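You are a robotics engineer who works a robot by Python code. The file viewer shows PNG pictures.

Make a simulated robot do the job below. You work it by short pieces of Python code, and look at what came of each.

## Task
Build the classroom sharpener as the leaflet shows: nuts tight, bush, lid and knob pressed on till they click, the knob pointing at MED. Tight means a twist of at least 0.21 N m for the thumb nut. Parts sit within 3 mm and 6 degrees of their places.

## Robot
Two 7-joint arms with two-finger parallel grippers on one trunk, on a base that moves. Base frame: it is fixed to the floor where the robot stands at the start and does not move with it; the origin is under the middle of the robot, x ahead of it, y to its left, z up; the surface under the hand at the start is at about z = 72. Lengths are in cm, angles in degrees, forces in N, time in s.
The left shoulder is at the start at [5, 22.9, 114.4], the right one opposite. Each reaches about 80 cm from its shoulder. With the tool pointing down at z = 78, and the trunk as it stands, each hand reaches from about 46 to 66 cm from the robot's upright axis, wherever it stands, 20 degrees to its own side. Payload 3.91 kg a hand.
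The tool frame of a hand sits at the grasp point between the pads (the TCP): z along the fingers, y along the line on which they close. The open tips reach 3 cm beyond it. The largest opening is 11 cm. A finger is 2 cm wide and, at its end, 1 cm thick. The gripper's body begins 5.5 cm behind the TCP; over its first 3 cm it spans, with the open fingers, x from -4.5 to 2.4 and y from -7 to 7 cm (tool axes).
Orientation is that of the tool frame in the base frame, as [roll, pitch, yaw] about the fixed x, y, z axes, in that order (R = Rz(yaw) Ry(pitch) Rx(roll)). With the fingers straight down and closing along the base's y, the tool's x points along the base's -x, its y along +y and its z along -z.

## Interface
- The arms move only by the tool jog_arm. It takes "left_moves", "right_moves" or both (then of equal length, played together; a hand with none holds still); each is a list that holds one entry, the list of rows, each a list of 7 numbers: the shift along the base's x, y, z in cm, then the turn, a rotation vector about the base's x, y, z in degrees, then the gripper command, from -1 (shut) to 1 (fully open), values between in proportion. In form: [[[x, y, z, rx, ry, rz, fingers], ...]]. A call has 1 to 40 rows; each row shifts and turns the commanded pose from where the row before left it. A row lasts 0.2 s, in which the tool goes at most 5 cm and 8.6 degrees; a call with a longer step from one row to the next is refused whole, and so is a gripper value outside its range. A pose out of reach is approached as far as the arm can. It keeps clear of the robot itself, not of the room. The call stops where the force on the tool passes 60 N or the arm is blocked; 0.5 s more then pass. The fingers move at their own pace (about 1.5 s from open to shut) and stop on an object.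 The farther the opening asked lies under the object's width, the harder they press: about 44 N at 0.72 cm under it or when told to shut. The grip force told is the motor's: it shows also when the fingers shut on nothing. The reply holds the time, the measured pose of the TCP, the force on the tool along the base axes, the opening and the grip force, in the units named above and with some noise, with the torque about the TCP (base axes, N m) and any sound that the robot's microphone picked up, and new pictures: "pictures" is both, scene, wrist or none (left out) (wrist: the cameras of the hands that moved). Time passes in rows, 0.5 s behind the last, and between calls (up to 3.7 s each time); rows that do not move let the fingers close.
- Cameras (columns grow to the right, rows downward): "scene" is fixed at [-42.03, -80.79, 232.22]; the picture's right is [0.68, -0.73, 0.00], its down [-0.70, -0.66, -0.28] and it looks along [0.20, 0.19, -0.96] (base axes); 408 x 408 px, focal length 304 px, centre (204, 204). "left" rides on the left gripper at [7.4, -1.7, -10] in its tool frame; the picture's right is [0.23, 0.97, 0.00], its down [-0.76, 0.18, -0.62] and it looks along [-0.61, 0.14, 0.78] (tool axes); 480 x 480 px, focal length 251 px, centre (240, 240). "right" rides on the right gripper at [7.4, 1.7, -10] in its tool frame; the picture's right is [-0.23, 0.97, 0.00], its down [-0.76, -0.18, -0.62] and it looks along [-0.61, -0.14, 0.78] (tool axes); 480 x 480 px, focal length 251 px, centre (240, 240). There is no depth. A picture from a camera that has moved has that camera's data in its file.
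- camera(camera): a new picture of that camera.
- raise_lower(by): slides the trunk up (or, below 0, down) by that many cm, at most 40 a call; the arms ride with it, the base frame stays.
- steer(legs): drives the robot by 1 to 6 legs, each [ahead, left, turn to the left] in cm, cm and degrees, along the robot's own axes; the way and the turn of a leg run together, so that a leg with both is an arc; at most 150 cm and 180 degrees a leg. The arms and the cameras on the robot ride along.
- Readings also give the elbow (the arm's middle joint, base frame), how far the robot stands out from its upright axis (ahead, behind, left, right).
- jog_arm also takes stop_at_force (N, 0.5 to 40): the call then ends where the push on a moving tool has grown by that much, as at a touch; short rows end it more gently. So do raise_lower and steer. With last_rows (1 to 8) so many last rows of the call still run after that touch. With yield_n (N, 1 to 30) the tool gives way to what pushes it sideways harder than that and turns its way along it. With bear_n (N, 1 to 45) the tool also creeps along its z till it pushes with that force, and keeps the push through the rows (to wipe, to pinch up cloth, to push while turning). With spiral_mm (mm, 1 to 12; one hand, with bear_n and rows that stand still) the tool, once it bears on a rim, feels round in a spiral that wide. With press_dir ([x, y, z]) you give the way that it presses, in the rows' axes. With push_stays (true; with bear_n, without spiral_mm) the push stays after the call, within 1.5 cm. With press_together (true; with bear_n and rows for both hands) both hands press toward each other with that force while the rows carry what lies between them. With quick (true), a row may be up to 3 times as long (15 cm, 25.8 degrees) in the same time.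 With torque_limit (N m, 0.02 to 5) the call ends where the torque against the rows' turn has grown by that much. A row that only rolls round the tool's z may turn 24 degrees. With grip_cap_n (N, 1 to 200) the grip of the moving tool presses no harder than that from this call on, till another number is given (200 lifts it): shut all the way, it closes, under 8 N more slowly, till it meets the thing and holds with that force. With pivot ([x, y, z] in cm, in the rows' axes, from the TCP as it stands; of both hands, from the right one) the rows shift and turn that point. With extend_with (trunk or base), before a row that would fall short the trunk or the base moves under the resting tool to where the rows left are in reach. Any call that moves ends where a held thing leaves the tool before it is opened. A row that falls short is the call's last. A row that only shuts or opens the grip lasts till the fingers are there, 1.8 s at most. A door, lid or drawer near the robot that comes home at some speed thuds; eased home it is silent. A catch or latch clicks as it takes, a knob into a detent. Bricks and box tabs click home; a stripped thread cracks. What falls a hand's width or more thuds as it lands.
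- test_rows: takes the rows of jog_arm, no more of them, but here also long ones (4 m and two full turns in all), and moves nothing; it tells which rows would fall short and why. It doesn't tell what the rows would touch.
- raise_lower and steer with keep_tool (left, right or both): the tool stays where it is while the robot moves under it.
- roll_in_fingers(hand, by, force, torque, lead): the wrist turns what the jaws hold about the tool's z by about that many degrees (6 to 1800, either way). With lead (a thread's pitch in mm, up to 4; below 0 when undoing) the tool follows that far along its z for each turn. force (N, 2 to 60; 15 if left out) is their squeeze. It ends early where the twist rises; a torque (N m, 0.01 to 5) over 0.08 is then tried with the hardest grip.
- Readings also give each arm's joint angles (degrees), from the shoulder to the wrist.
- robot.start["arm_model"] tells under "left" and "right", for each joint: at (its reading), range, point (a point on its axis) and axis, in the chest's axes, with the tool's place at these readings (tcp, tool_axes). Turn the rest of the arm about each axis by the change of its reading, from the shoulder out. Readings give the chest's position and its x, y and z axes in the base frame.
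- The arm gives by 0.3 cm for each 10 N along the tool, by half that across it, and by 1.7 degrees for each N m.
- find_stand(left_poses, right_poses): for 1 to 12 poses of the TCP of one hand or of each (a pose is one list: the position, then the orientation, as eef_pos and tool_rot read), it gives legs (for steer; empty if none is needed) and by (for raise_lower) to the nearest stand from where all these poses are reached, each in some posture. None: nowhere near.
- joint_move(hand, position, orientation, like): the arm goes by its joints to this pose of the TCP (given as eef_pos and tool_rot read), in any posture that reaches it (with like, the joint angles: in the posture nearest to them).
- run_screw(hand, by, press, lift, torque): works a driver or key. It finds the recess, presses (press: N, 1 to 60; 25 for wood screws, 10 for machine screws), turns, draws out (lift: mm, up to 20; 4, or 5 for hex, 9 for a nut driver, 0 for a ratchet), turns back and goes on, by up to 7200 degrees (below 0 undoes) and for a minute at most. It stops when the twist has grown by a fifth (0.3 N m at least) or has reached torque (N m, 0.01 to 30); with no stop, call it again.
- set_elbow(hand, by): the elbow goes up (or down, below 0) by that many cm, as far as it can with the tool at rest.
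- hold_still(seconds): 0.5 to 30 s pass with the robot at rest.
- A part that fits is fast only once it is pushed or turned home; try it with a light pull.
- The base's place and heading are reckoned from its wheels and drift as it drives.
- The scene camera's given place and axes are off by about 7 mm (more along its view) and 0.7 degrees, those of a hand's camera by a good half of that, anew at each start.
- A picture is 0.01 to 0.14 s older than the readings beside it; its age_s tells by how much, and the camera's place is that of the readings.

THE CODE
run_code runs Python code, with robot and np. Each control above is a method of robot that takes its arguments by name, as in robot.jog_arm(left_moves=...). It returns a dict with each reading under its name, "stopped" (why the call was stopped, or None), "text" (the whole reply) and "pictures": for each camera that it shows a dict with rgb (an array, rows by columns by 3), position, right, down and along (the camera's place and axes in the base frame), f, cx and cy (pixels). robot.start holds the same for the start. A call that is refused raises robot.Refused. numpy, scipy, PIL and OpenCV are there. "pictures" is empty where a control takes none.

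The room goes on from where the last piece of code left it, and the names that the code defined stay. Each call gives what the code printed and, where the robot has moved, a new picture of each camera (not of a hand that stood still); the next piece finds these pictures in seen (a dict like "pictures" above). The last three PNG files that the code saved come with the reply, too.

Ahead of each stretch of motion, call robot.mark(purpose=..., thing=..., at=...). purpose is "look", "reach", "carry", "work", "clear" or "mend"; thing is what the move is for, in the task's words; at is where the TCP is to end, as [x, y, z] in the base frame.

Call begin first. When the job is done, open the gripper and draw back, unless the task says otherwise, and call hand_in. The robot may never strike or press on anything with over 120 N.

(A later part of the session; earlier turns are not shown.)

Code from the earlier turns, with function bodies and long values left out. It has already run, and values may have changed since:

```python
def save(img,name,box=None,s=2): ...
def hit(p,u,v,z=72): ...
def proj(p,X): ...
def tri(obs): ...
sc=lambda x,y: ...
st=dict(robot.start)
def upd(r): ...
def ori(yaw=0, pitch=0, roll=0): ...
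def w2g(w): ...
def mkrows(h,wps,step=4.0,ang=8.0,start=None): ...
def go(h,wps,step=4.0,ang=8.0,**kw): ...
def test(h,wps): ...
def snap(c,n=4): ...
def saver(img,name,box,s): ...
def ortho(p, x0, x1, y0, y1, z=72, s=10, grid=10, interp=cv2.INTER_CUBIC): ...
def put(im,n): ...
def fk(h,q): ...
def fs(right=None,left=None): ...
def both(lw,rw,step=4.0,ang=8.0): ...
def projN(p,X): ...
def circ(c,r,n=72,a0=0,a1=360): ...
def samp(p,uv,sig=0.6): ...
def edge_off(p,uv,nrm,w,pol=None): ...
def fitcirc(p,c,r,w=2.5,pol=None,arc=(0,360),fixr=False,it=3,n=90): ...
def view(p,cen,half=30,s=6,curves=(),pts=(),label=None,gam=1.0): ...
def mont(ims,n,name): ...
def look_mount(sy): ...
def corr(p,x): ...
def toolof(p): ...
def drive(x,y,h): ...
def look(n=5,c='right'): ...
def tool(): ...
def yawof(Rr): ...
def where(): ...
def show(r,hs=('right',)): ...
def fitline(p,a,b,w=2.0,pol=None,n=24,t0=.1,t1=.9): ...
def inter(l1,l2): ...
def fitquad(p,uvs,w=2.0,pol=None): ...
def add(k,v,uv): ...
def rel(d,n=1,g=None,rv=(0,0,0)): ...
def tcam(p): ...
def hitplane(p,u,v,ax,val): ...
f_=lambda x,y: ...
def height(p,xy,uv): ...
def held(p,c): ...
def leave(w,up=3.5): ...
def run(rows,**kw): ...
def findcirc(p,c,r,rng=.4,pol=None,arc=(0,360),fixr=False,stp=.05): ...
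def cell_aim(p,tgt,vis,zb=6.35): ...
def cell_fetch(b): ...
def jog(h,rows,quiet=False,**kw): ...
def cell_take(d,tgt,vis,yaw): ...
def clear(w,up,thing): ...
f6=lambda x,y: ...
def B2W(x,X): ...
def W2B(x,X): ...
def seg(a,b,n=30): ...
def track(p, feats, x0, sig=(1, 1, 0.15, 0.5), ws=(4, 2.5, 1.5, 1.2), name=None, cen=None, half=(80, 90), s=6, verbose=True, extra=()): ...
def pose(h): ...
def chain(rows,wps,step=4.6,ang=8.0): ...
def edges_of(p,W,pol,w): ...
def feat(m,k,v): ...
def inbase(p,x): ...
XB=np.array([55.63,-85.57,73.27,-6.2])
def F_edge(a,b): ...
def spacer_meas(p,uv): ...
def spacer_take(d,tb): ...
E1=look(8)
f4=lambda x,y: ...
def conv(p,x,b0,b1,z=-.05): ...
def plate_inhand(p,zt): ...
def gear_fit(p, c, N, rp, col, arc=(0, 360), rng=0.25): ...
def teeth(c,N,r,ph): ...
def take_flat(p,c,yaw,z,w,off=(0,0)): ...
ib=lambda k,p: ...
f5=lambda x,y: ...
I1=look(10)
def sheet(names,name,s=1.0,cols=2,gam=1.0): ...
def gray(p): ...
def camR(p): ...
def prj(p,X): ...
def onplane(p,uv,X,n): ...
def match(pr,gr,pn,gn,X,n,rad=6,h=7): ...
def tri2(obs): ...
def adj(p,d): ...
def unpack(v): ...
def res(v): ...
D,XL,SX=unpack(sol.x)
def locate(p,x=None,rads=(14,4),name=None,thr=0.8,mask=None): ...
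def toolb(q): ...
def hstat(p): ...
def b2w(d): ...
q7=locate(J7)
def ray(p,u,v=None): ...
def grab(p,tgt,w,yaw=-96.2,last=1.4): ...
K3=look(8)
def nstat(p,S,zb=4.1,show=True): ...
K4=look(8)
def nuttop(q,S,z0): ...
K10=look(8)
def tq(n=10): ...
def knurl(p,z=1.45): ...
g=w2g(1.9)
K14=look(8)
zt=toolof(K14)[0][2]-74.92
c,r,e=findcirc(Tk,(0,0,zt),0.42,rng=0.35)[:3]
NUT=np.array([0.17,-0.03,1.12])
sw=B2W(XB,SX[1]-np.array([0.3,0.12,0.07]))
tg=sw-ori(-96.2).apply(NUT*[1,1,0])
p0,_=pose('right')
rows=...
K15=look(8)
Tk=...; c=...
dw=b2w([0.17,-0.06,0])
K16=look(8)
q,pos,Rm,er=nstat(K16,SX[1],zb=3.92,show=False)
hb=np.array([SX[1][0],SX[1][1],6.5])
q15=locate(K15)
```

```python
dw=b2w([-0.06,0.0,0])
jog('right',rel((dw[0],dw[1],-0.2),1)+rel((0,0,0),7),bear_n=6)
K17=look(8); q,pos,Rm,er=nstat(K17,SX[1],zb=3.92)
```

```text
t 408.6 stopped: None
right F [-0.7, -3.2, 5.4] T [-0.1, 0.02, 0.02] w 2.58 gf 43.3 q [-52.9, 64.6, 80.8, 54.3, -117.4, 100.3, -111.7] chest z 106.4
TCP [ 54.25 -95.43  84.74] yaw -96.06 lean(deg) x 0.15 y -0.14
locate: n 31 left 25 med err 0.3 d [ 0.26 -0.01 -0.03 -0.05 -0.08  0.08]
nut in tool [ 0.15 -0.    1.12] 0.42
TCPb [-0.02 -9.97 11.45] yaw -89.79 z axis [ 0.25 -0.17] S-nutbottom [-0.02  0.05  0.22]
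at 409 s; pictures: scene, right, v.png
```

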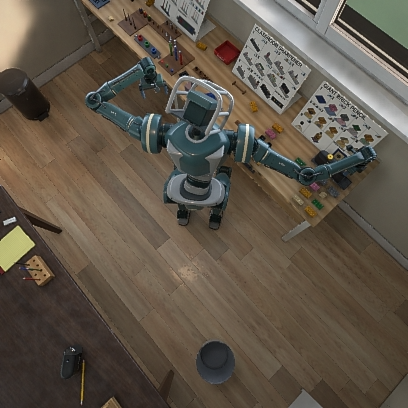

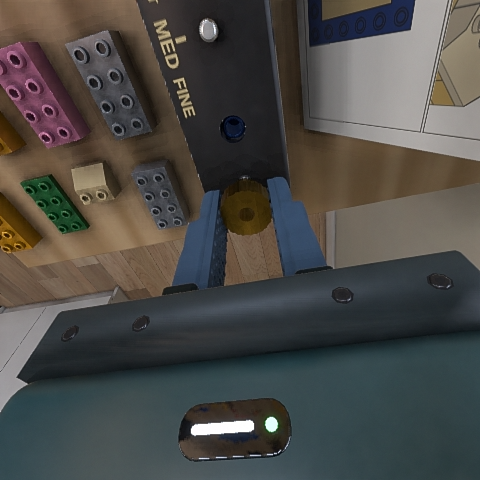

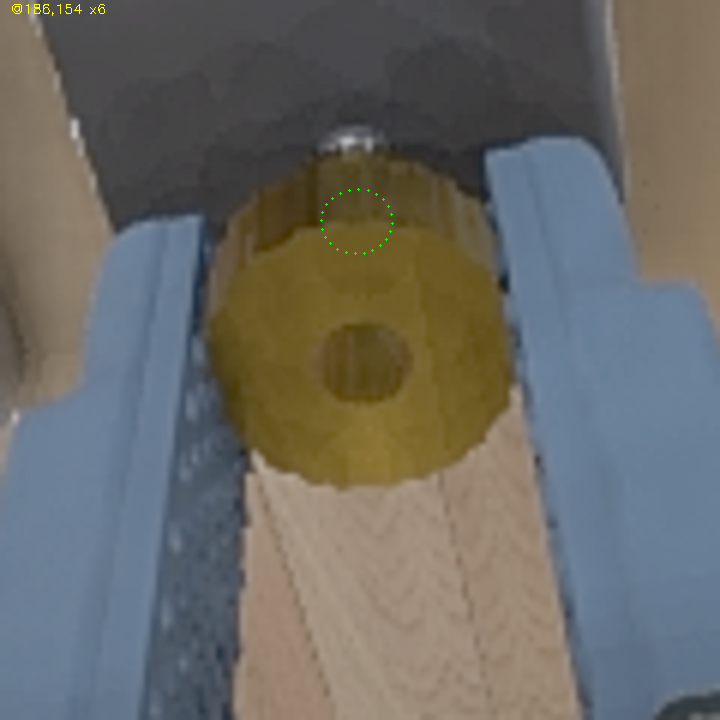

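```python
robot.mark(purpose='work',thing='second thumb nut',at=[54.25,-95.3,83.7])
Rt=tool()[1]
pv=Rt.apply([0.2,0.0,3.9])
rows=rel((-0.01,-0.06,0),1)+rel((0,0,0),11,rv=(0,0,-176))
jog('right',rows,bear_n=6,pivot=[float(v) for v in pv],torque_limit=0.2)
K18=look(8)
print(st['right_eef_pos'],st["right joints allow a turn about the tool's z of"],st['right_elbow'])
try:
    q,pos,Rm,er=nstat(K18,SX[1],zb=3.92)
except Exception as e: print(e)
```

```text
t 411.5 stopped: None
right F [-1.9, -3.5, 3.6] T [0.03, -0.03, 0.01] w 2.58 gf 43.5 q [-33.5, 62.7, 79.1, 54.7, -134.7, 107.0, 60.1] chest z 106.4
TCP [ 54.2  -95.13  84.08] yaw 87.45 lean(deg) x -0.47 y -0.02
[54.28, -94.98, 84.07] [120.0, -230.0] [30.61, -78.4, 95.81]
locate: n 16 left 11 med err 1.16 d [ 0.3   0.07 -0.09 -0.03 -0.08 -0.04]
nut in tool [ 0.15 -0.01  1.12] 0.419
TCPb [-0.06 -9.59 10.72] yaw 93.61 z axis [-0.39 -0.1 ] S-nutbottom [ 0.05 -0.03  0.95]
at 412 s; pictures: scene, right, v.png
```

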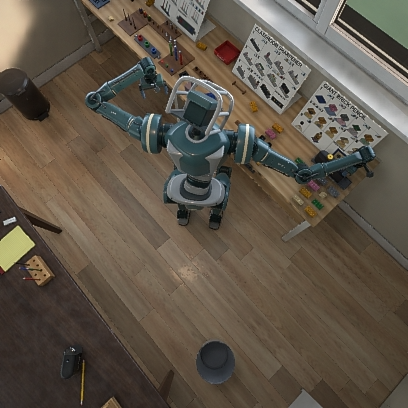

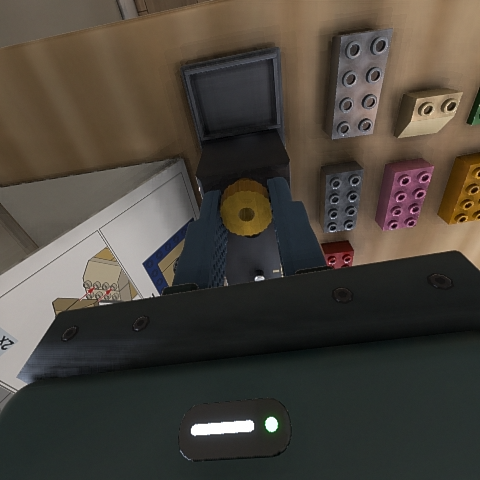

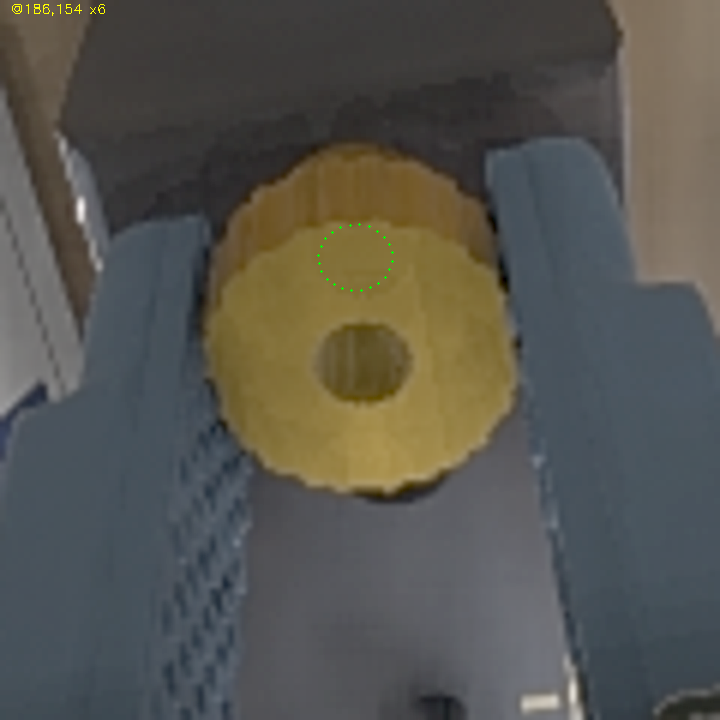

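```python
g=w2g(3.6)
jog('right',rel((0,0,0),1,g=g)+rel((-0.05,-0.26,0.25),1,g=g))
K19=look(6); Tk=tcam(K19); print(findcirc(Tk,(0,0,1.25),0.42,rng=0.3))
r=robot.roll_in_fingers(hand='right',by=1800,force=15,torque=0.3,lead=1.25)
upd(r); print(r['text'])
K20=look(8)
save((255*(K20['rgb']/255.)**0.7).astype(np.uint8),'k20.png',s=2)
```

```text
t 413.0 stopped: None
right F [-0.5, -0.1, -0.9] T [-0.02, 0.02, 0.02] w 3.58 gf 0.1 q [-33.8, 63.0, 79.3, 53.9, -134.6, 106.7, 59.3] chest z 106.4
TCP [ 54.33 -95.19  83.97] yaw 87.93 lean(deg) x -0.28 y 0.04
(array([-0.21, -0.02,  1.25]), np.float64(0.4356934043379967), 0.0846981413911718)
clock: 481.6
left_eef_pos: [16.5, 8.39, 95.08]
left_tool_rot: [-179.9, 0.1, -125.5]
left_contact_force: [0.8, -0.5, 0.1]
left_mean force: [0.22, 0.07, -0.16]
left_torque: [0.01, 0.0, 0.03]
left_gripper_width: 11.01
left_gripper_force: 0.0
left_joint angles: [89.1, 68.5, -73.4, 123.6, 98.7, -103.2, 76.0]
left_elbow: [-11.59, 17.4, 107.22]
right_eef_pos: [54.25, -95.26, 83.67]
right_tool_rot: [179.6, 0.2, 167.3]
right_contact_force: [1.4, -0.3, 0.5]
right_mean force: [0.26, -0.03, 0.0]
right_torque: [-0.03, 0.0, 0.0]
right_gripper_width: 4.13
right_gripper_force: 0.0
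right_joint angles: [-49.1, 63.8, 78.8, 54.0, -119.2, 100.0, 164.3]
right_elbow: [28.93, -79.58, 98.25]
trunk travel left (down, up): [-28.4, 21.9]
robot x, y, heading: [2.45, -35.08, 34.6]
stands out: [40.8, 29.5, 57.6, 84.4]
chest position: [2.66, -35.17, 106.4]
chest axes: [[0.8226, 0.5686, 0.0], [-0.5686, 0.8226, 0.0], [0.0, 0.0, 1.0]]
fingers rolled: 1180.0
strokes: 8
at 482 s; pictures: scene, right, k20.png
```

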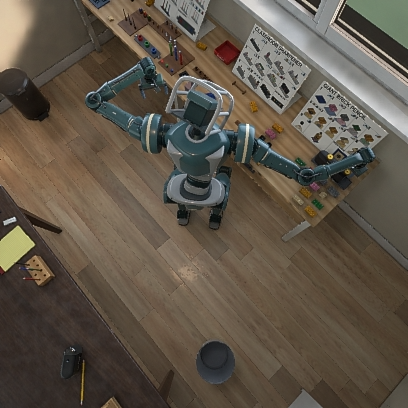

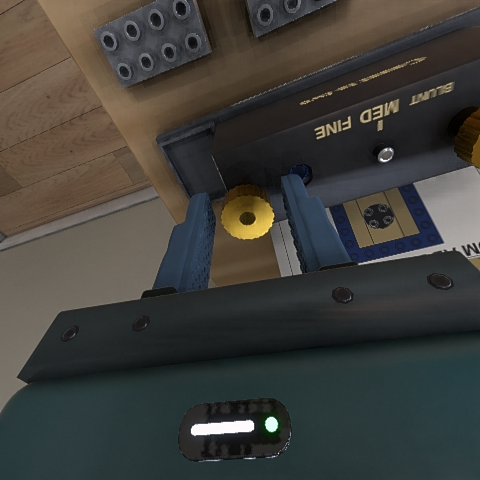

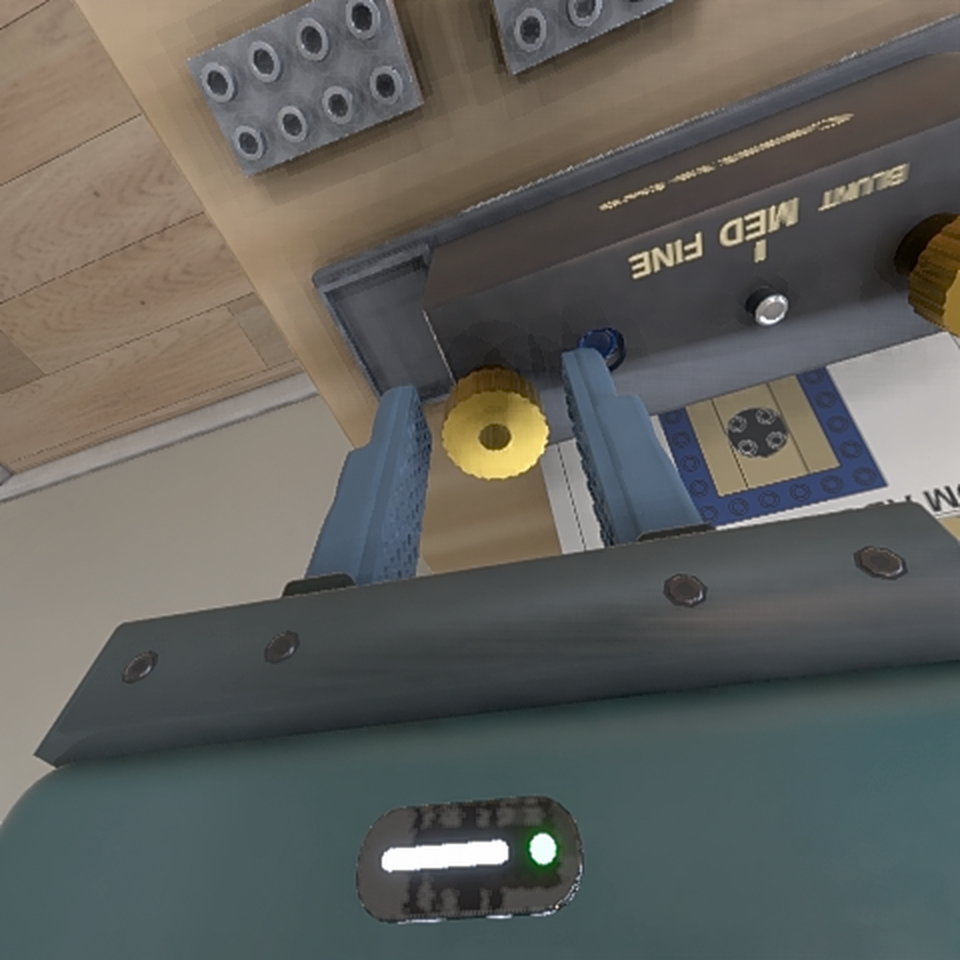

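```python
r=robot.roll_in_fingers(hand='right',by=720,force=15,torque=0.3,lead=1.25)
upd(r); print(r['text'])
K21=look(8)
save((255*(K21['rgb']/255.)**0.7).astype(np.uint8),'k21.png',s=2)
```

```text
clock: 517.3
left_eef_pos: [16.51, 8.39, 95.08]
left_tool_rot: [-179.9, 0.1, -125.5]
left_contact_force: [0.6, -0.6, 0.2]
left_mean force: [0.18, -0.06, -0.02]
left_torque: [0.01, -0.01, -0.01]
left_gripper_width: 11.01
left_gripper_force: 0.1
left_joint angles: [89.1, 68.5, -73.4, 123.6, 98.7, -103.2, 76.0]
left_elbow: [-11.59, 17.4, 107.22]
right_eef_pos: [54.26, -95.24, 83.55]
right_tool_rot: [-179.8, 0.0, -120.8]
right_contact_force: [0.3, 0.4, 0.3]
right_mean force: [0.21, -0.01, 0.06]
right_torque: [0.03, 0.01, -0.01]
right_gripper_width: 4.12
right_gripper_force: 0.0
right_joint angles: [-58.8, 64.5, 78.6, 54.3, -110.6, 95.8, 94.5]
right_elbow: [28.32, -80.35, 100.1]
trunk travel left (down, up): [-28.4, 21.9]
robot x, y, heading: [2.45, -35.08, 34.6]
stands out: [40.8, 29.5, 57.6, 84.9]
chest position: [2.66, -35.17, 106.4]
chest axes: [[0.8226, 0.5686, 0.0], [-0.5686, 0.8226, 0.0], [0.0, 0.0, 1.0]]
fingers rolled: 288.0
strokes: 4
stopped: the twist at the wrist rose to the torque asked for
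at 517 s; pictures: scene, right, k21.png
```

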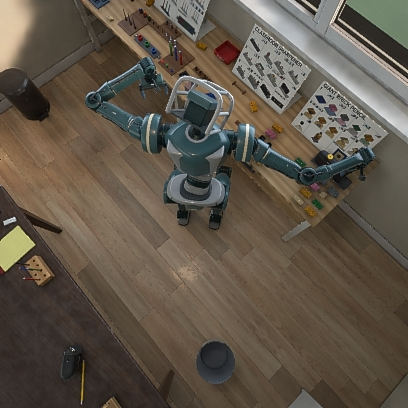

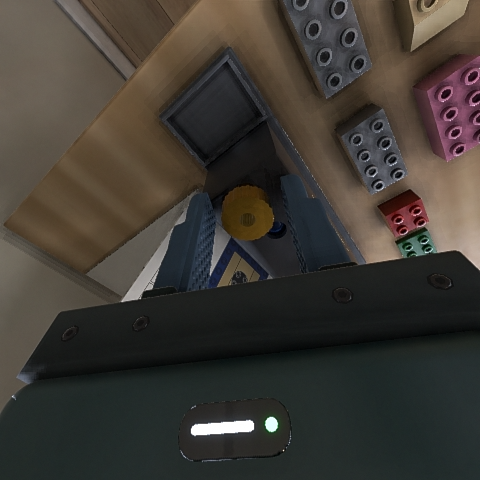

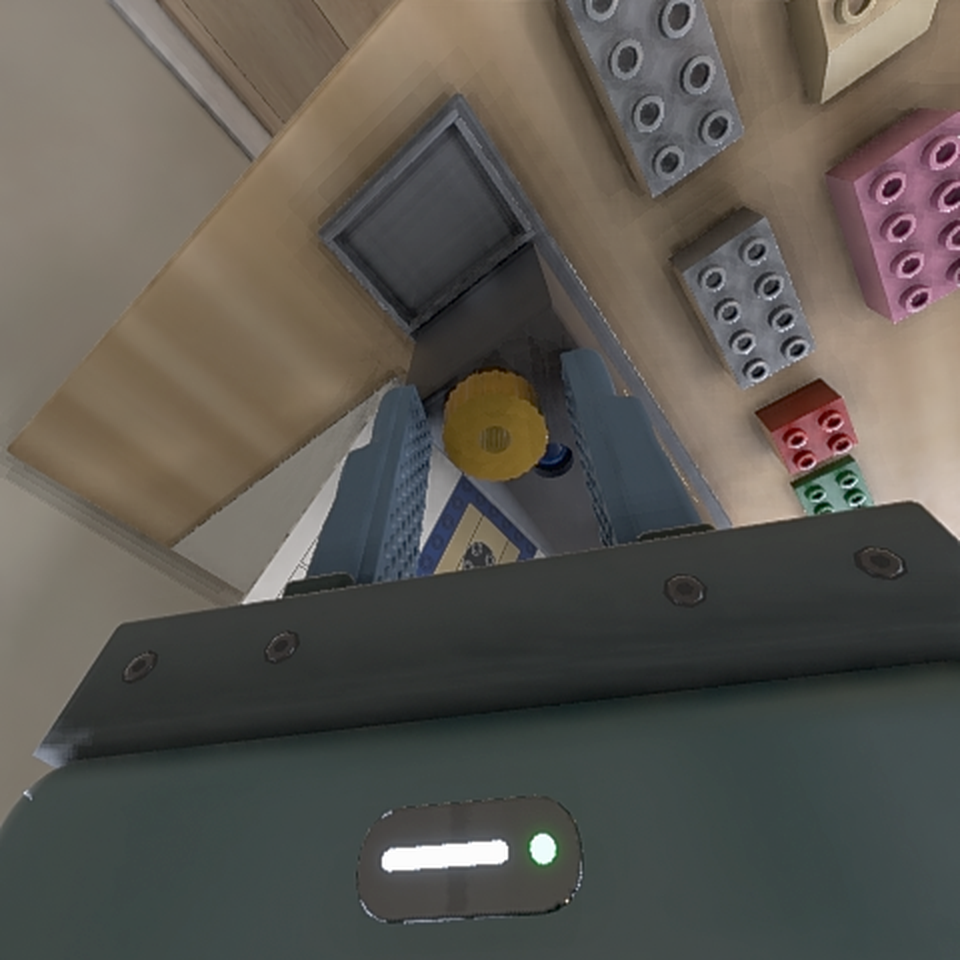

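```python
Q={}
for n in ['N7','D9','D12','D10','I6','K18','K19','K20','K21','K6']:
    try:
        print(n,end=' '); Q[n]=locate(globals()[n])
    except Exception as e: print(e)
def rect(a0,a1,b0,b1,z,n=12): return np.vstack([seg((a0,b0,z),(a1,b0,z),n),seg((a1,b0,z),(a1,b1,z),n),seg((a1,b1,z),(a0,b1,z),n),seg((a0,b1,z),(a0,b0,z),n)])
cv=[rect(-2.8,2.8,-11.3,-15.3,0.6)]
mont([view(Q[n],(0,-13,0.3),half=h,s=int(600/2/h),gam=0.45,curves=cv,label=n) for n,h in (('N7',50),('D12',50),('D9',50),('K18',60),('K19',60),('K21',60))],3,'m.png')
```

```text
N7 locate: n 56 left 31 med err 0.18 d [-0.06 -0.06  0.06 -0.16 -0.18 -0.05]
D9 locate: n 37 left 26 med err 0.22 d [-0.1  -0.13 -0.04 -0.16 -0.05 -0.05]
D12 locate: n 35 left 27 med err 0.18 d [ 0.04 -0.07  0.05 -0.01 -0.12  0.01]
D10 locate: n 34 left 26 med err 0.21 d [ 0.02 -0.15 -0.07 -0.17 -0.11  0.03]
I6 locate: n 63 left 33 med err 0.04 d [-0.07  0.05 -0.01 -0.03 -0.07 -0.04]
K18 locate: n 16 left 11 med err 1.16 d [ 0.3   0.07 -0.09 -0.03 -0.08 -0.04]
K19 locate: n 14 left 9 med err 1.18 d [ 0.16 -0.13 -0.05  0.01 -0.04 -0.25]
K20 locate: n 9 left 0 med err 0.17 d [ 0.02  0.21  0.06  0.03 -0.02 -1.15]
K21 locate: n 13 left 3 med err 0.59 d [ 0.36 -0.18  0.01  0.04 -0.02  0.44]
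K6 locate: n 9 left 8 med err 0.37 d [ 0.18 -0.07  0.02  0.02 -0.03  0.64]
at 517 s; pictures: m.png
```

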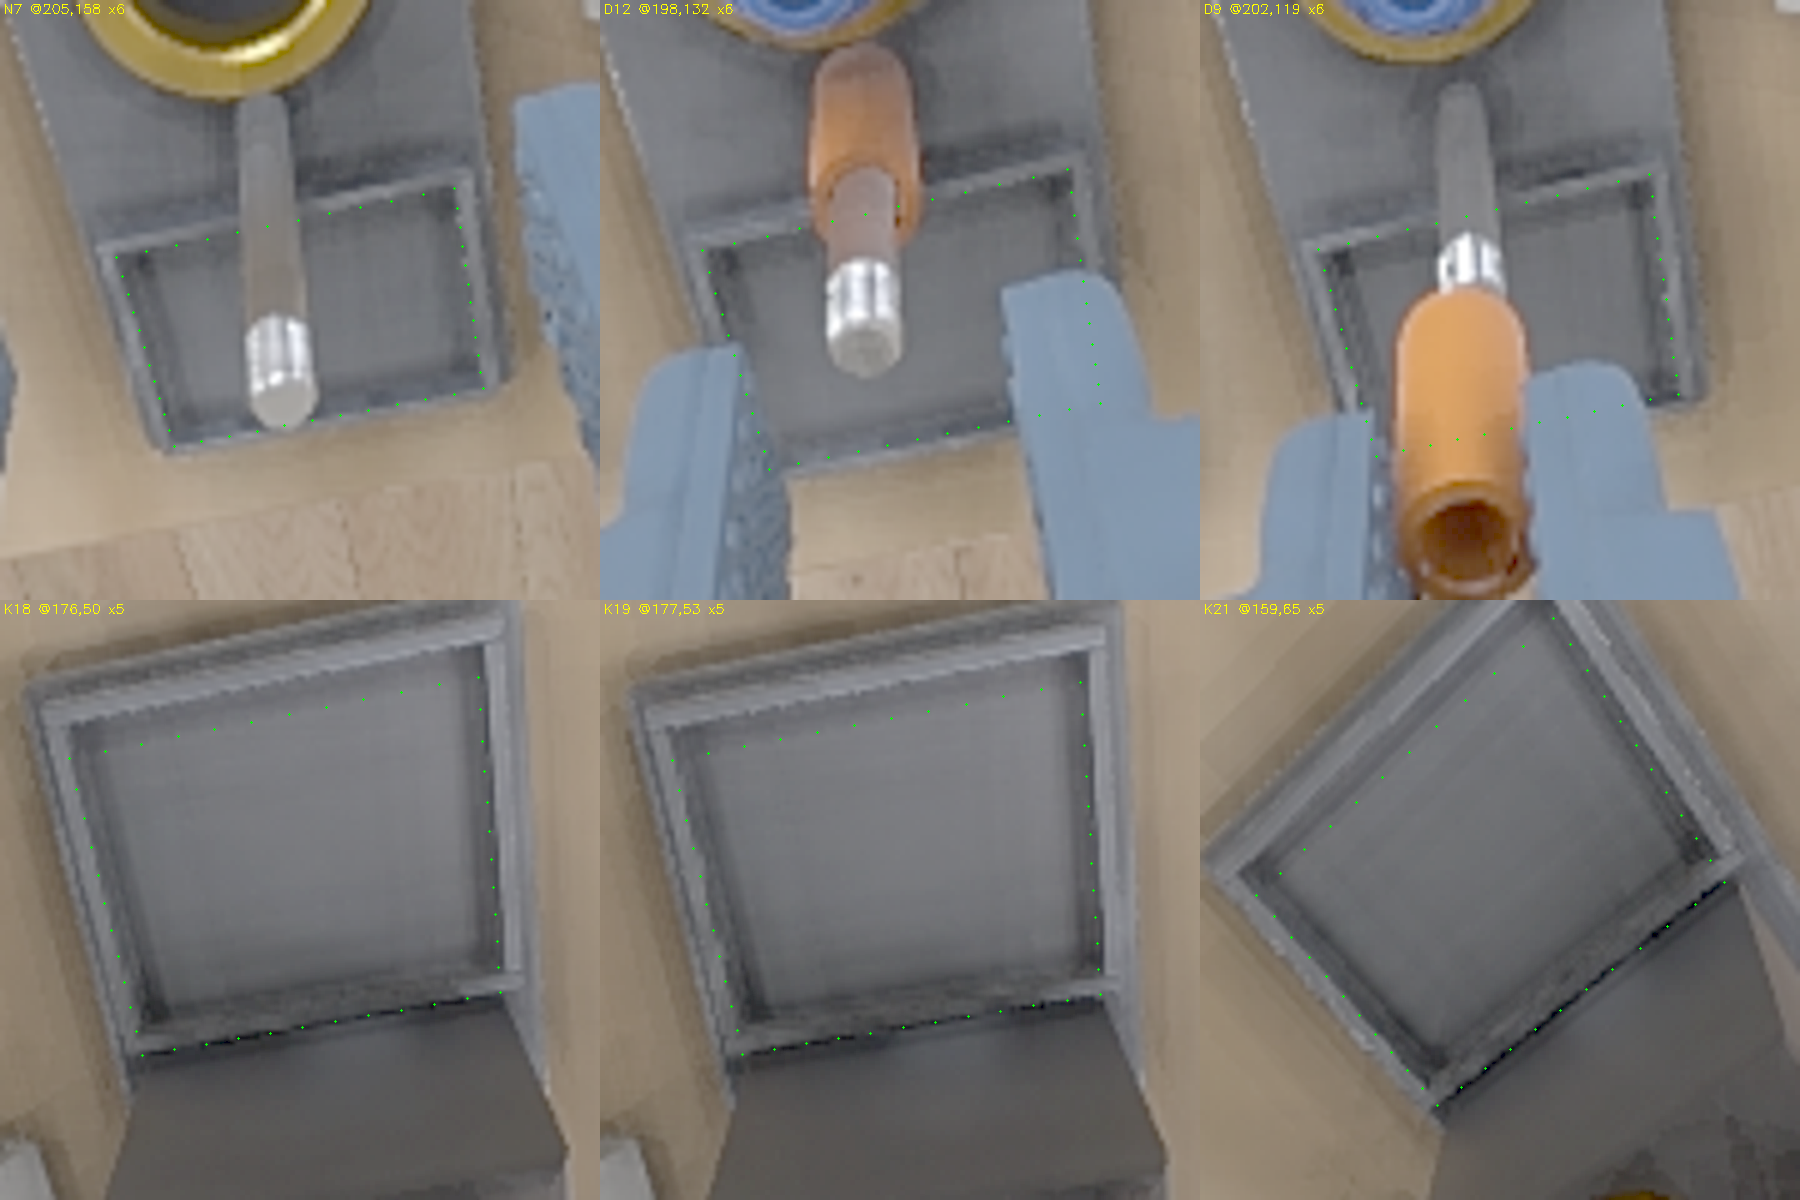

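```python
org={'N7':(205,158,6),'D12':(198,132,6),'K18':(176,50,5),'K19':(177,53,5)}
def px(n,x,y): o=org[n]; return (Q[n],o[0]+(x+0.5)/o[2]-0.5,o[1]+(y+0.5)/o[2]-0.5)
for obs in ([('N7',456,188),('D12',471,169),('K18',137,432),('K19',139,432)],[('N7',117,258),('D12',103,251),('K18',503,372),('K19',502,375)],[('N7',487,391),('K18',67,127),('K19',67,129)],[('N7',172,448),('K18',486,42),('K19',490,48)]):
    print(tri([px(*o) for o in obs]))
ims=[]
for n in ['A1','A2','A3','A5','A6','J1']:
    p_=globals()[n]; ims.append(view(p_,(39.5,8,75.5),half=62,s=4,gam=0.8,label=n))
mont(ims,3,'m.png')
```

```text
(array([  2.87, -11.53,   0.03]), [array([ 0.5, -0.3]), array([0.3, 0.4]), array([0.6, 0.1]), array([ 0.3, -0.1])])
(array([ -2.89, -11.48,   0.12]), [array([ 0.2, -0.2]), array([0.3, 0.2]), array([0.2, 0.2]), array([ 0.4, -0.1])])
(array([  2.86, -15.66,   0.1 ]), [array([-0., -0.]), array([-0.3,  0. ]), array([ 0.3, -0. ])])
(array([ -2.98, -15.65,   0.06]), [array([ 0.1, -0. ]), array([0.2, 0.1]), array([-0.1, -0.1])])
at 517 s; pictures: m.png
```

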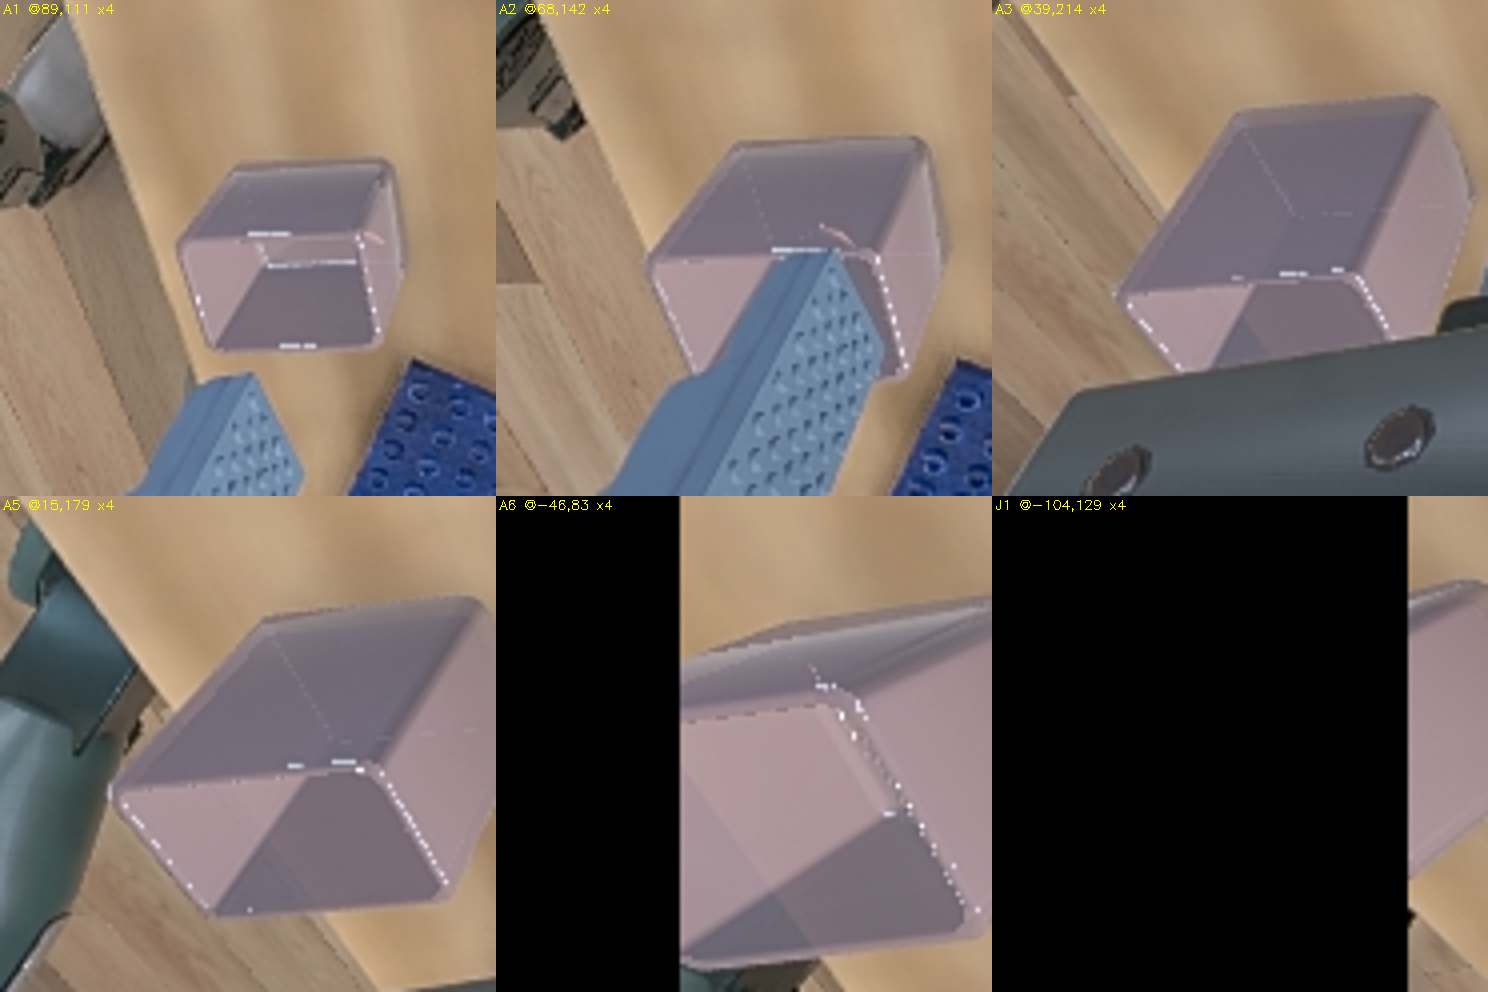

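```python
org.update({'A1':(89,111,4),'A2':(68,142,4),'A3':(39,214,4),'A5':(15,179,4)})
for n in ['A1','A2','A3','A5']: Q[n]=globals()[n]
print(tri([px('A1',175,242),px('A2',644-496,258),px('A3',1110-992,293)]))
print(tri([px('A1',364,232),px('A2',882-496,250),px('A3',1358-992,268)]))
for z in (78.4,78.8,79.2):
    print(z,[np.round(hit(*px('A1',*c),z)[:2],2).tolist() for c in [(175,242),(364,232),(385,351),(205,354)]],[np.round(hit(*px('A5',*c),z)[:2],2).tolist() for c in [(103,292),(378,262),(460,402),(208,424)]])
print('bottom',[np.round(hit(*px('A1',*c),72)[:2],2).tolist() for c in [(233,164),(392,158),(407,268)]],[np.round(hit(*px('A3',*c),72)[:2],2).tolist() for c in [(1234-992,110),(1434-992,92),(1477-992,197)]])
for n in ['A1','A2','A3','A5']:
    pass
print(st['robot x, y, heading'])
```

```text
(array([38.51,  9.56, 77.96]), [array([-0. ,  0.1]), array([-0.7, -0.7]), array([0.9, 0.4])])
(array([43.97,  8.97, 77.88]), [array([-0.2,  0.4]), array([-0.6, -1.4]), array([1. , 0.9])])
78.4 [[38.74, 9.72], [44.17, 9.22], [43.69, 5.42], [38.17, 6.14]] [[39.13, 9.52], [44.44, 9.02], [44.06, 5.35], [38.68, 5.92]]
78.8 [[38.94, 9.87], [44.29, 9.37], [43.81, 5.63], [38.37, 6.34]] [[39.62, 9.77], [44.77, 9.28], [44.41, 5.72], [39.18, 6.27]]
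79.2 [[39.14, 10.01], [44.42, 9.52], [43.94, 5.83], [38.58, 6.53]] [[40.11, 10.01], [45.11, 9.54], [44.76, 6.08], [39.69, 6.62]]
bottom [[38.57, 9.75], [43.91, 9.16], [43.35, 5.26]] [[38.64, 9.81], [43.93, 9.21], [43.47, 5.52]]
[2.45, -35.08, 34.6]
at 517 s; pictures: none, as the robot has not moved
```

```python
for n in ['p','L','R','p1','L0','R1','L1','R0c','T']:
    p_=globals()[n]; print(n,np.round(p_['position'],1),np.round(p_['along'],2),p_['rgb'].shape)
sheet(['R','R1','L1','p1'],'sh1.png',1.6,2,0.9)
sw=B2W(XB,np.array([-0.31,-13.63,0])); print(sw)
p0,R0=pose('right')
for z in (79.5,87):
    d=np.array([sw[0],sw[1],z])-p0
    print(robot.test_rows(right_moves=[rel(d,1,rv=(0,0,100))+rel((0,0,0),1,rv=(0,0,104.6))])['text'])
```

```text
p [65.  -7.7 89.7] [-0.2  -0.59 -0.78] (480, 480, 3)
L [ 33.8  -7.8 111.7] [ 0.61  0.14 -0.78] (480, 480, 3)
R [ 21.4 -35.1 119.2] [ 0.61 -0.14 -0.78] (480, 480, 3)
p1 [ 47.9 -26.1 100.1] [ 0.99 -0.05 -0.13] (480, 480, 3)
L0 [ 33.8  -7.8 111.7] [ 0.61  0.14 -0.78] (480, 480, 3)
R1 [ 59.   -0.9 105.8] [-0.43 -0.46 -0.78] (480, 480, 3)
L1 [ 29.8  23.8 113.1] [ 0.52  0.34 -0.78] (480, 480, 3)
R0c [ 21.6 -35.5 119.2] [ 0.61 -0.14 -0.78] (480, 480, 3)
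T [  7.2   1.3 -10. ] [-0.61 -0.14  0.78] (480, 480, 3)
[ 53.85 -99.09  73.27]
every row is in reach
every row is in reach
at 517 s; pictures: scene, sh1.png
```

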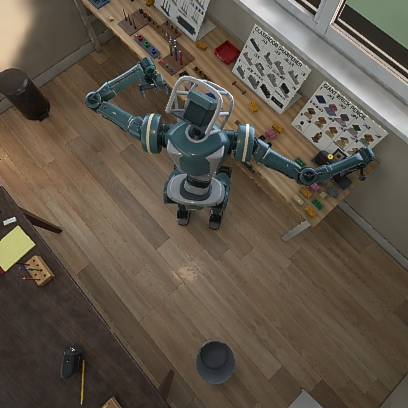

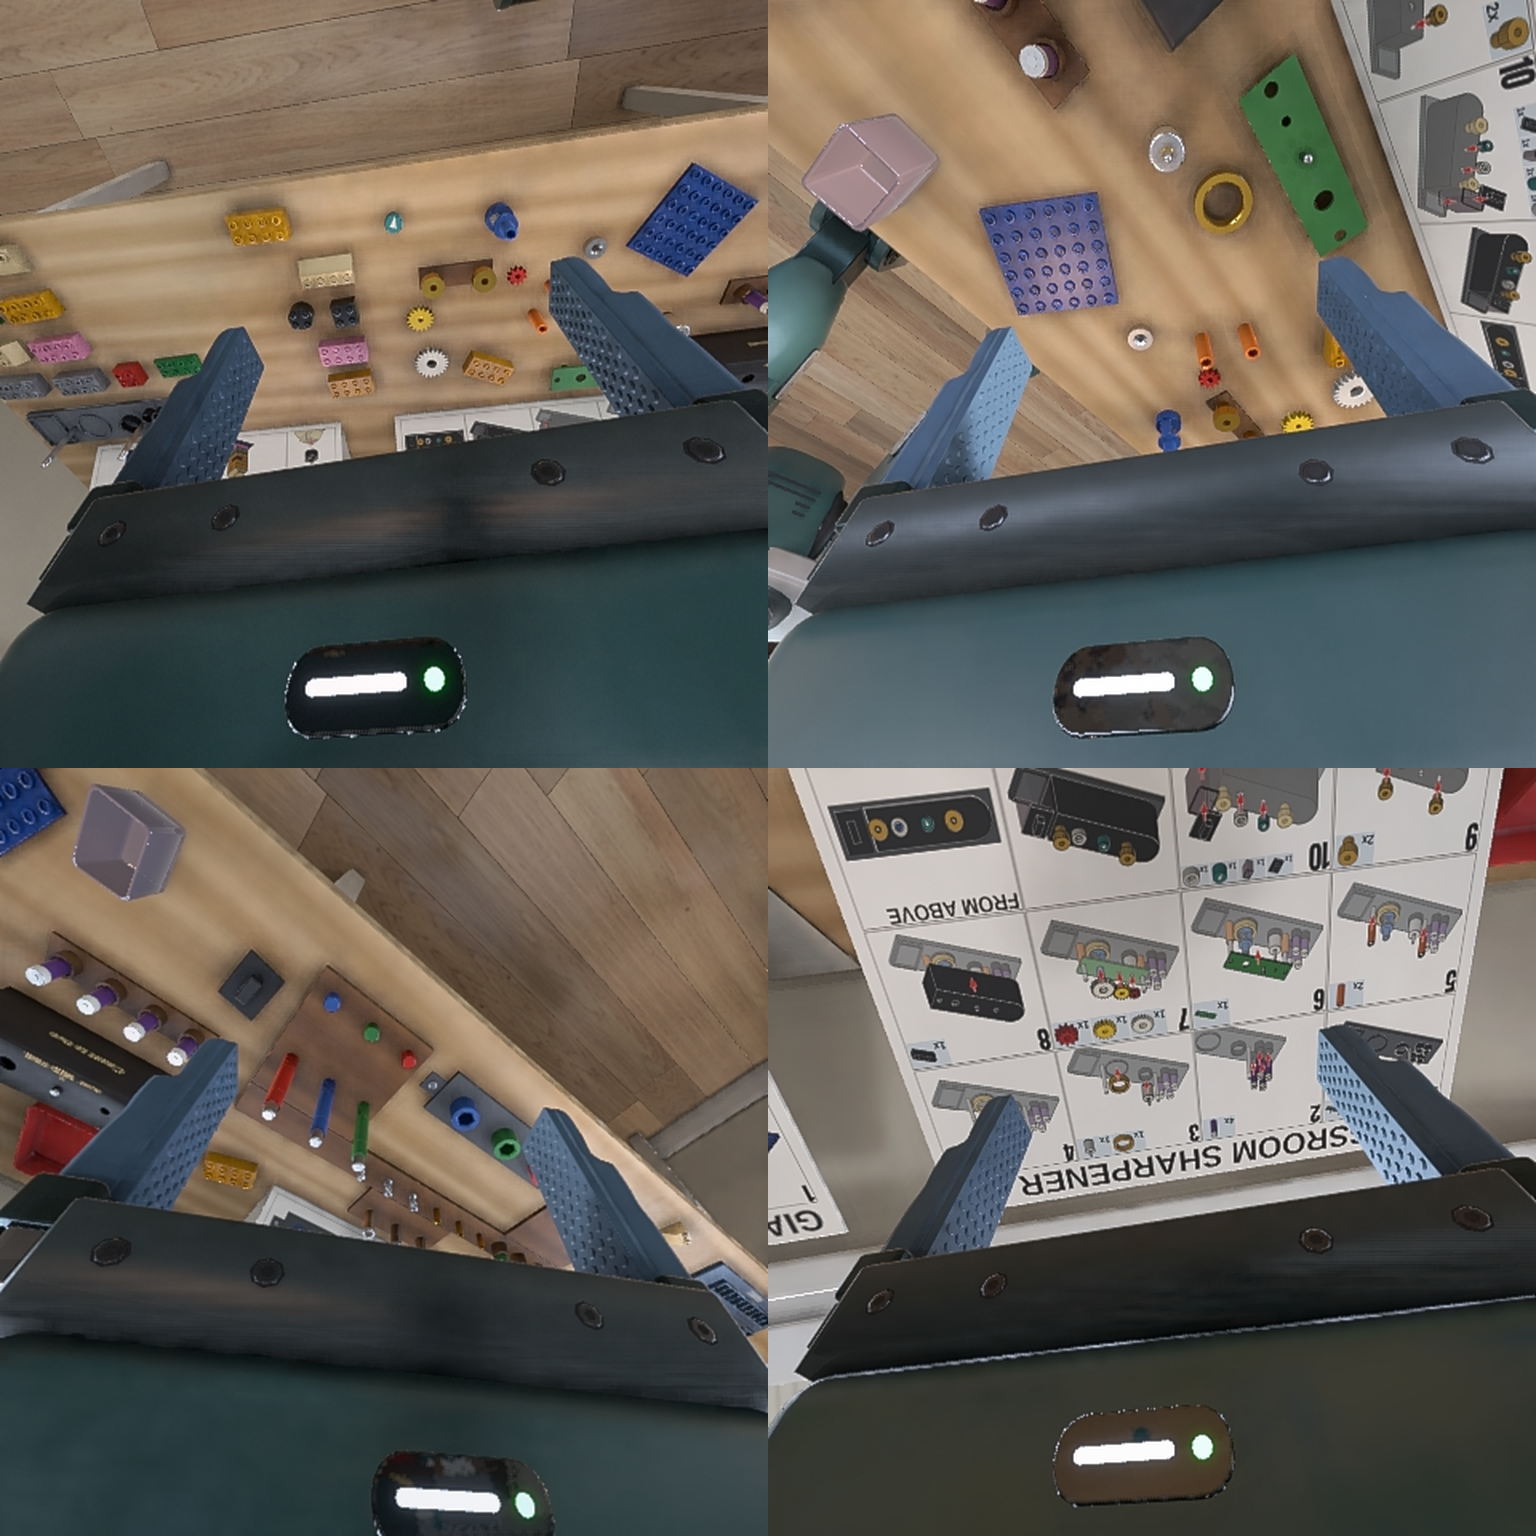

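```python
BU=np.array([43.7,-16.4,73.1]); KN=np.array([35.8,-38.3,73.3])
cand=[n for n,v in globals().items() if isinstance(v,dict) and 'rgb' in v and v['rgb'].shape[0]==480 and len(n)<=3 and n not in('p_','q','q_','Tk','Tj','T','pb','T3','r','l','t')]
for nm,X in (('bush',BU),('knob',KN)):
    o=[]
    for n in cand:
        p_=globals()[n]
        if (X-p_['position'])@p_['along']<1: continue
        uv=prj(p_,X)[0]
        if 5<uv[0]<475 and 5<uv[1]<290-uv[0]*0.1: o.append((round(float(np.linalg.norm(X-p_['position'])),1),n,np.round(uv).tolist(),round(float(np.degrees(np.arccos((p_['position']-X)[2]/np.linalg.norm(X-p_['position'])))))))
    print(nm,sorted(o))
```

```text
bush [(13.5, 'G2', [100.0, 67.0], 25), (16.1, 'G1', [150.0, 21.0], 15), (16.2, 'D8', [151.0, 131.0], 23), (17.6, 'D2', [68.0, 107.0], 33), (18.8, 'D7', [165.0, 123.0], 20), (20.5, 'D1', [98.0, 104.0], 28), (25.0, 'N1', [121.0, 260.0], 49), (28.4, 'E1', [47.0, 257.0], 54), (28.4, 'p', [47.0, 257.0], 54), (39.2, 'R1', [237.0, 216.0], 34), (40.7, 'L', [164.0, 111.0], 19), (40.7, 'L0', [164.0, 111.0], 19), (54.5, 'R', [364.0, 158.0], 32), (54.6, 'R0c', [366.0, 158.0], 32)]
knob [(19.0, 'K2', [159.0, 259.0], 46), (19.3, 'H2', [40.0, 232.0], 51), (20.4, 'K1', [175.0, 237.0], 40), (22.1, 'H1', [97.0, 236.0], 47), (27.9, 'I1', [13.0, 258.0], 57), (48.1, 'R0c', [243.0, 144.0], 17), (48.2, 'R', [241.0, 144.0], 18)]
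at 517 s; pictures: none, as the robot has not moved
```

```python
mont([view(globals()[n],BU,half=32,s=7,gam=0.8,label=n,curves=[circ(BU,1.2,16)]) for n in ['G2','D2','N1','E1']]+[view(globals()[n],KN,half=32,s=7,gam=0.8,label=n,curves=[circ(KN,1.0,16)]) for n in ['K2','H2','H1','I1']],4,'m.png')
mont([view(E1,(72,-17,77),half=110,s=4,gam=0.9),view(I1,(70,-38,75),half=110,s=4,gam=0.9)],2,'m2.png')
```

```text
at 517 s; pictures: m.png, m2.png
```

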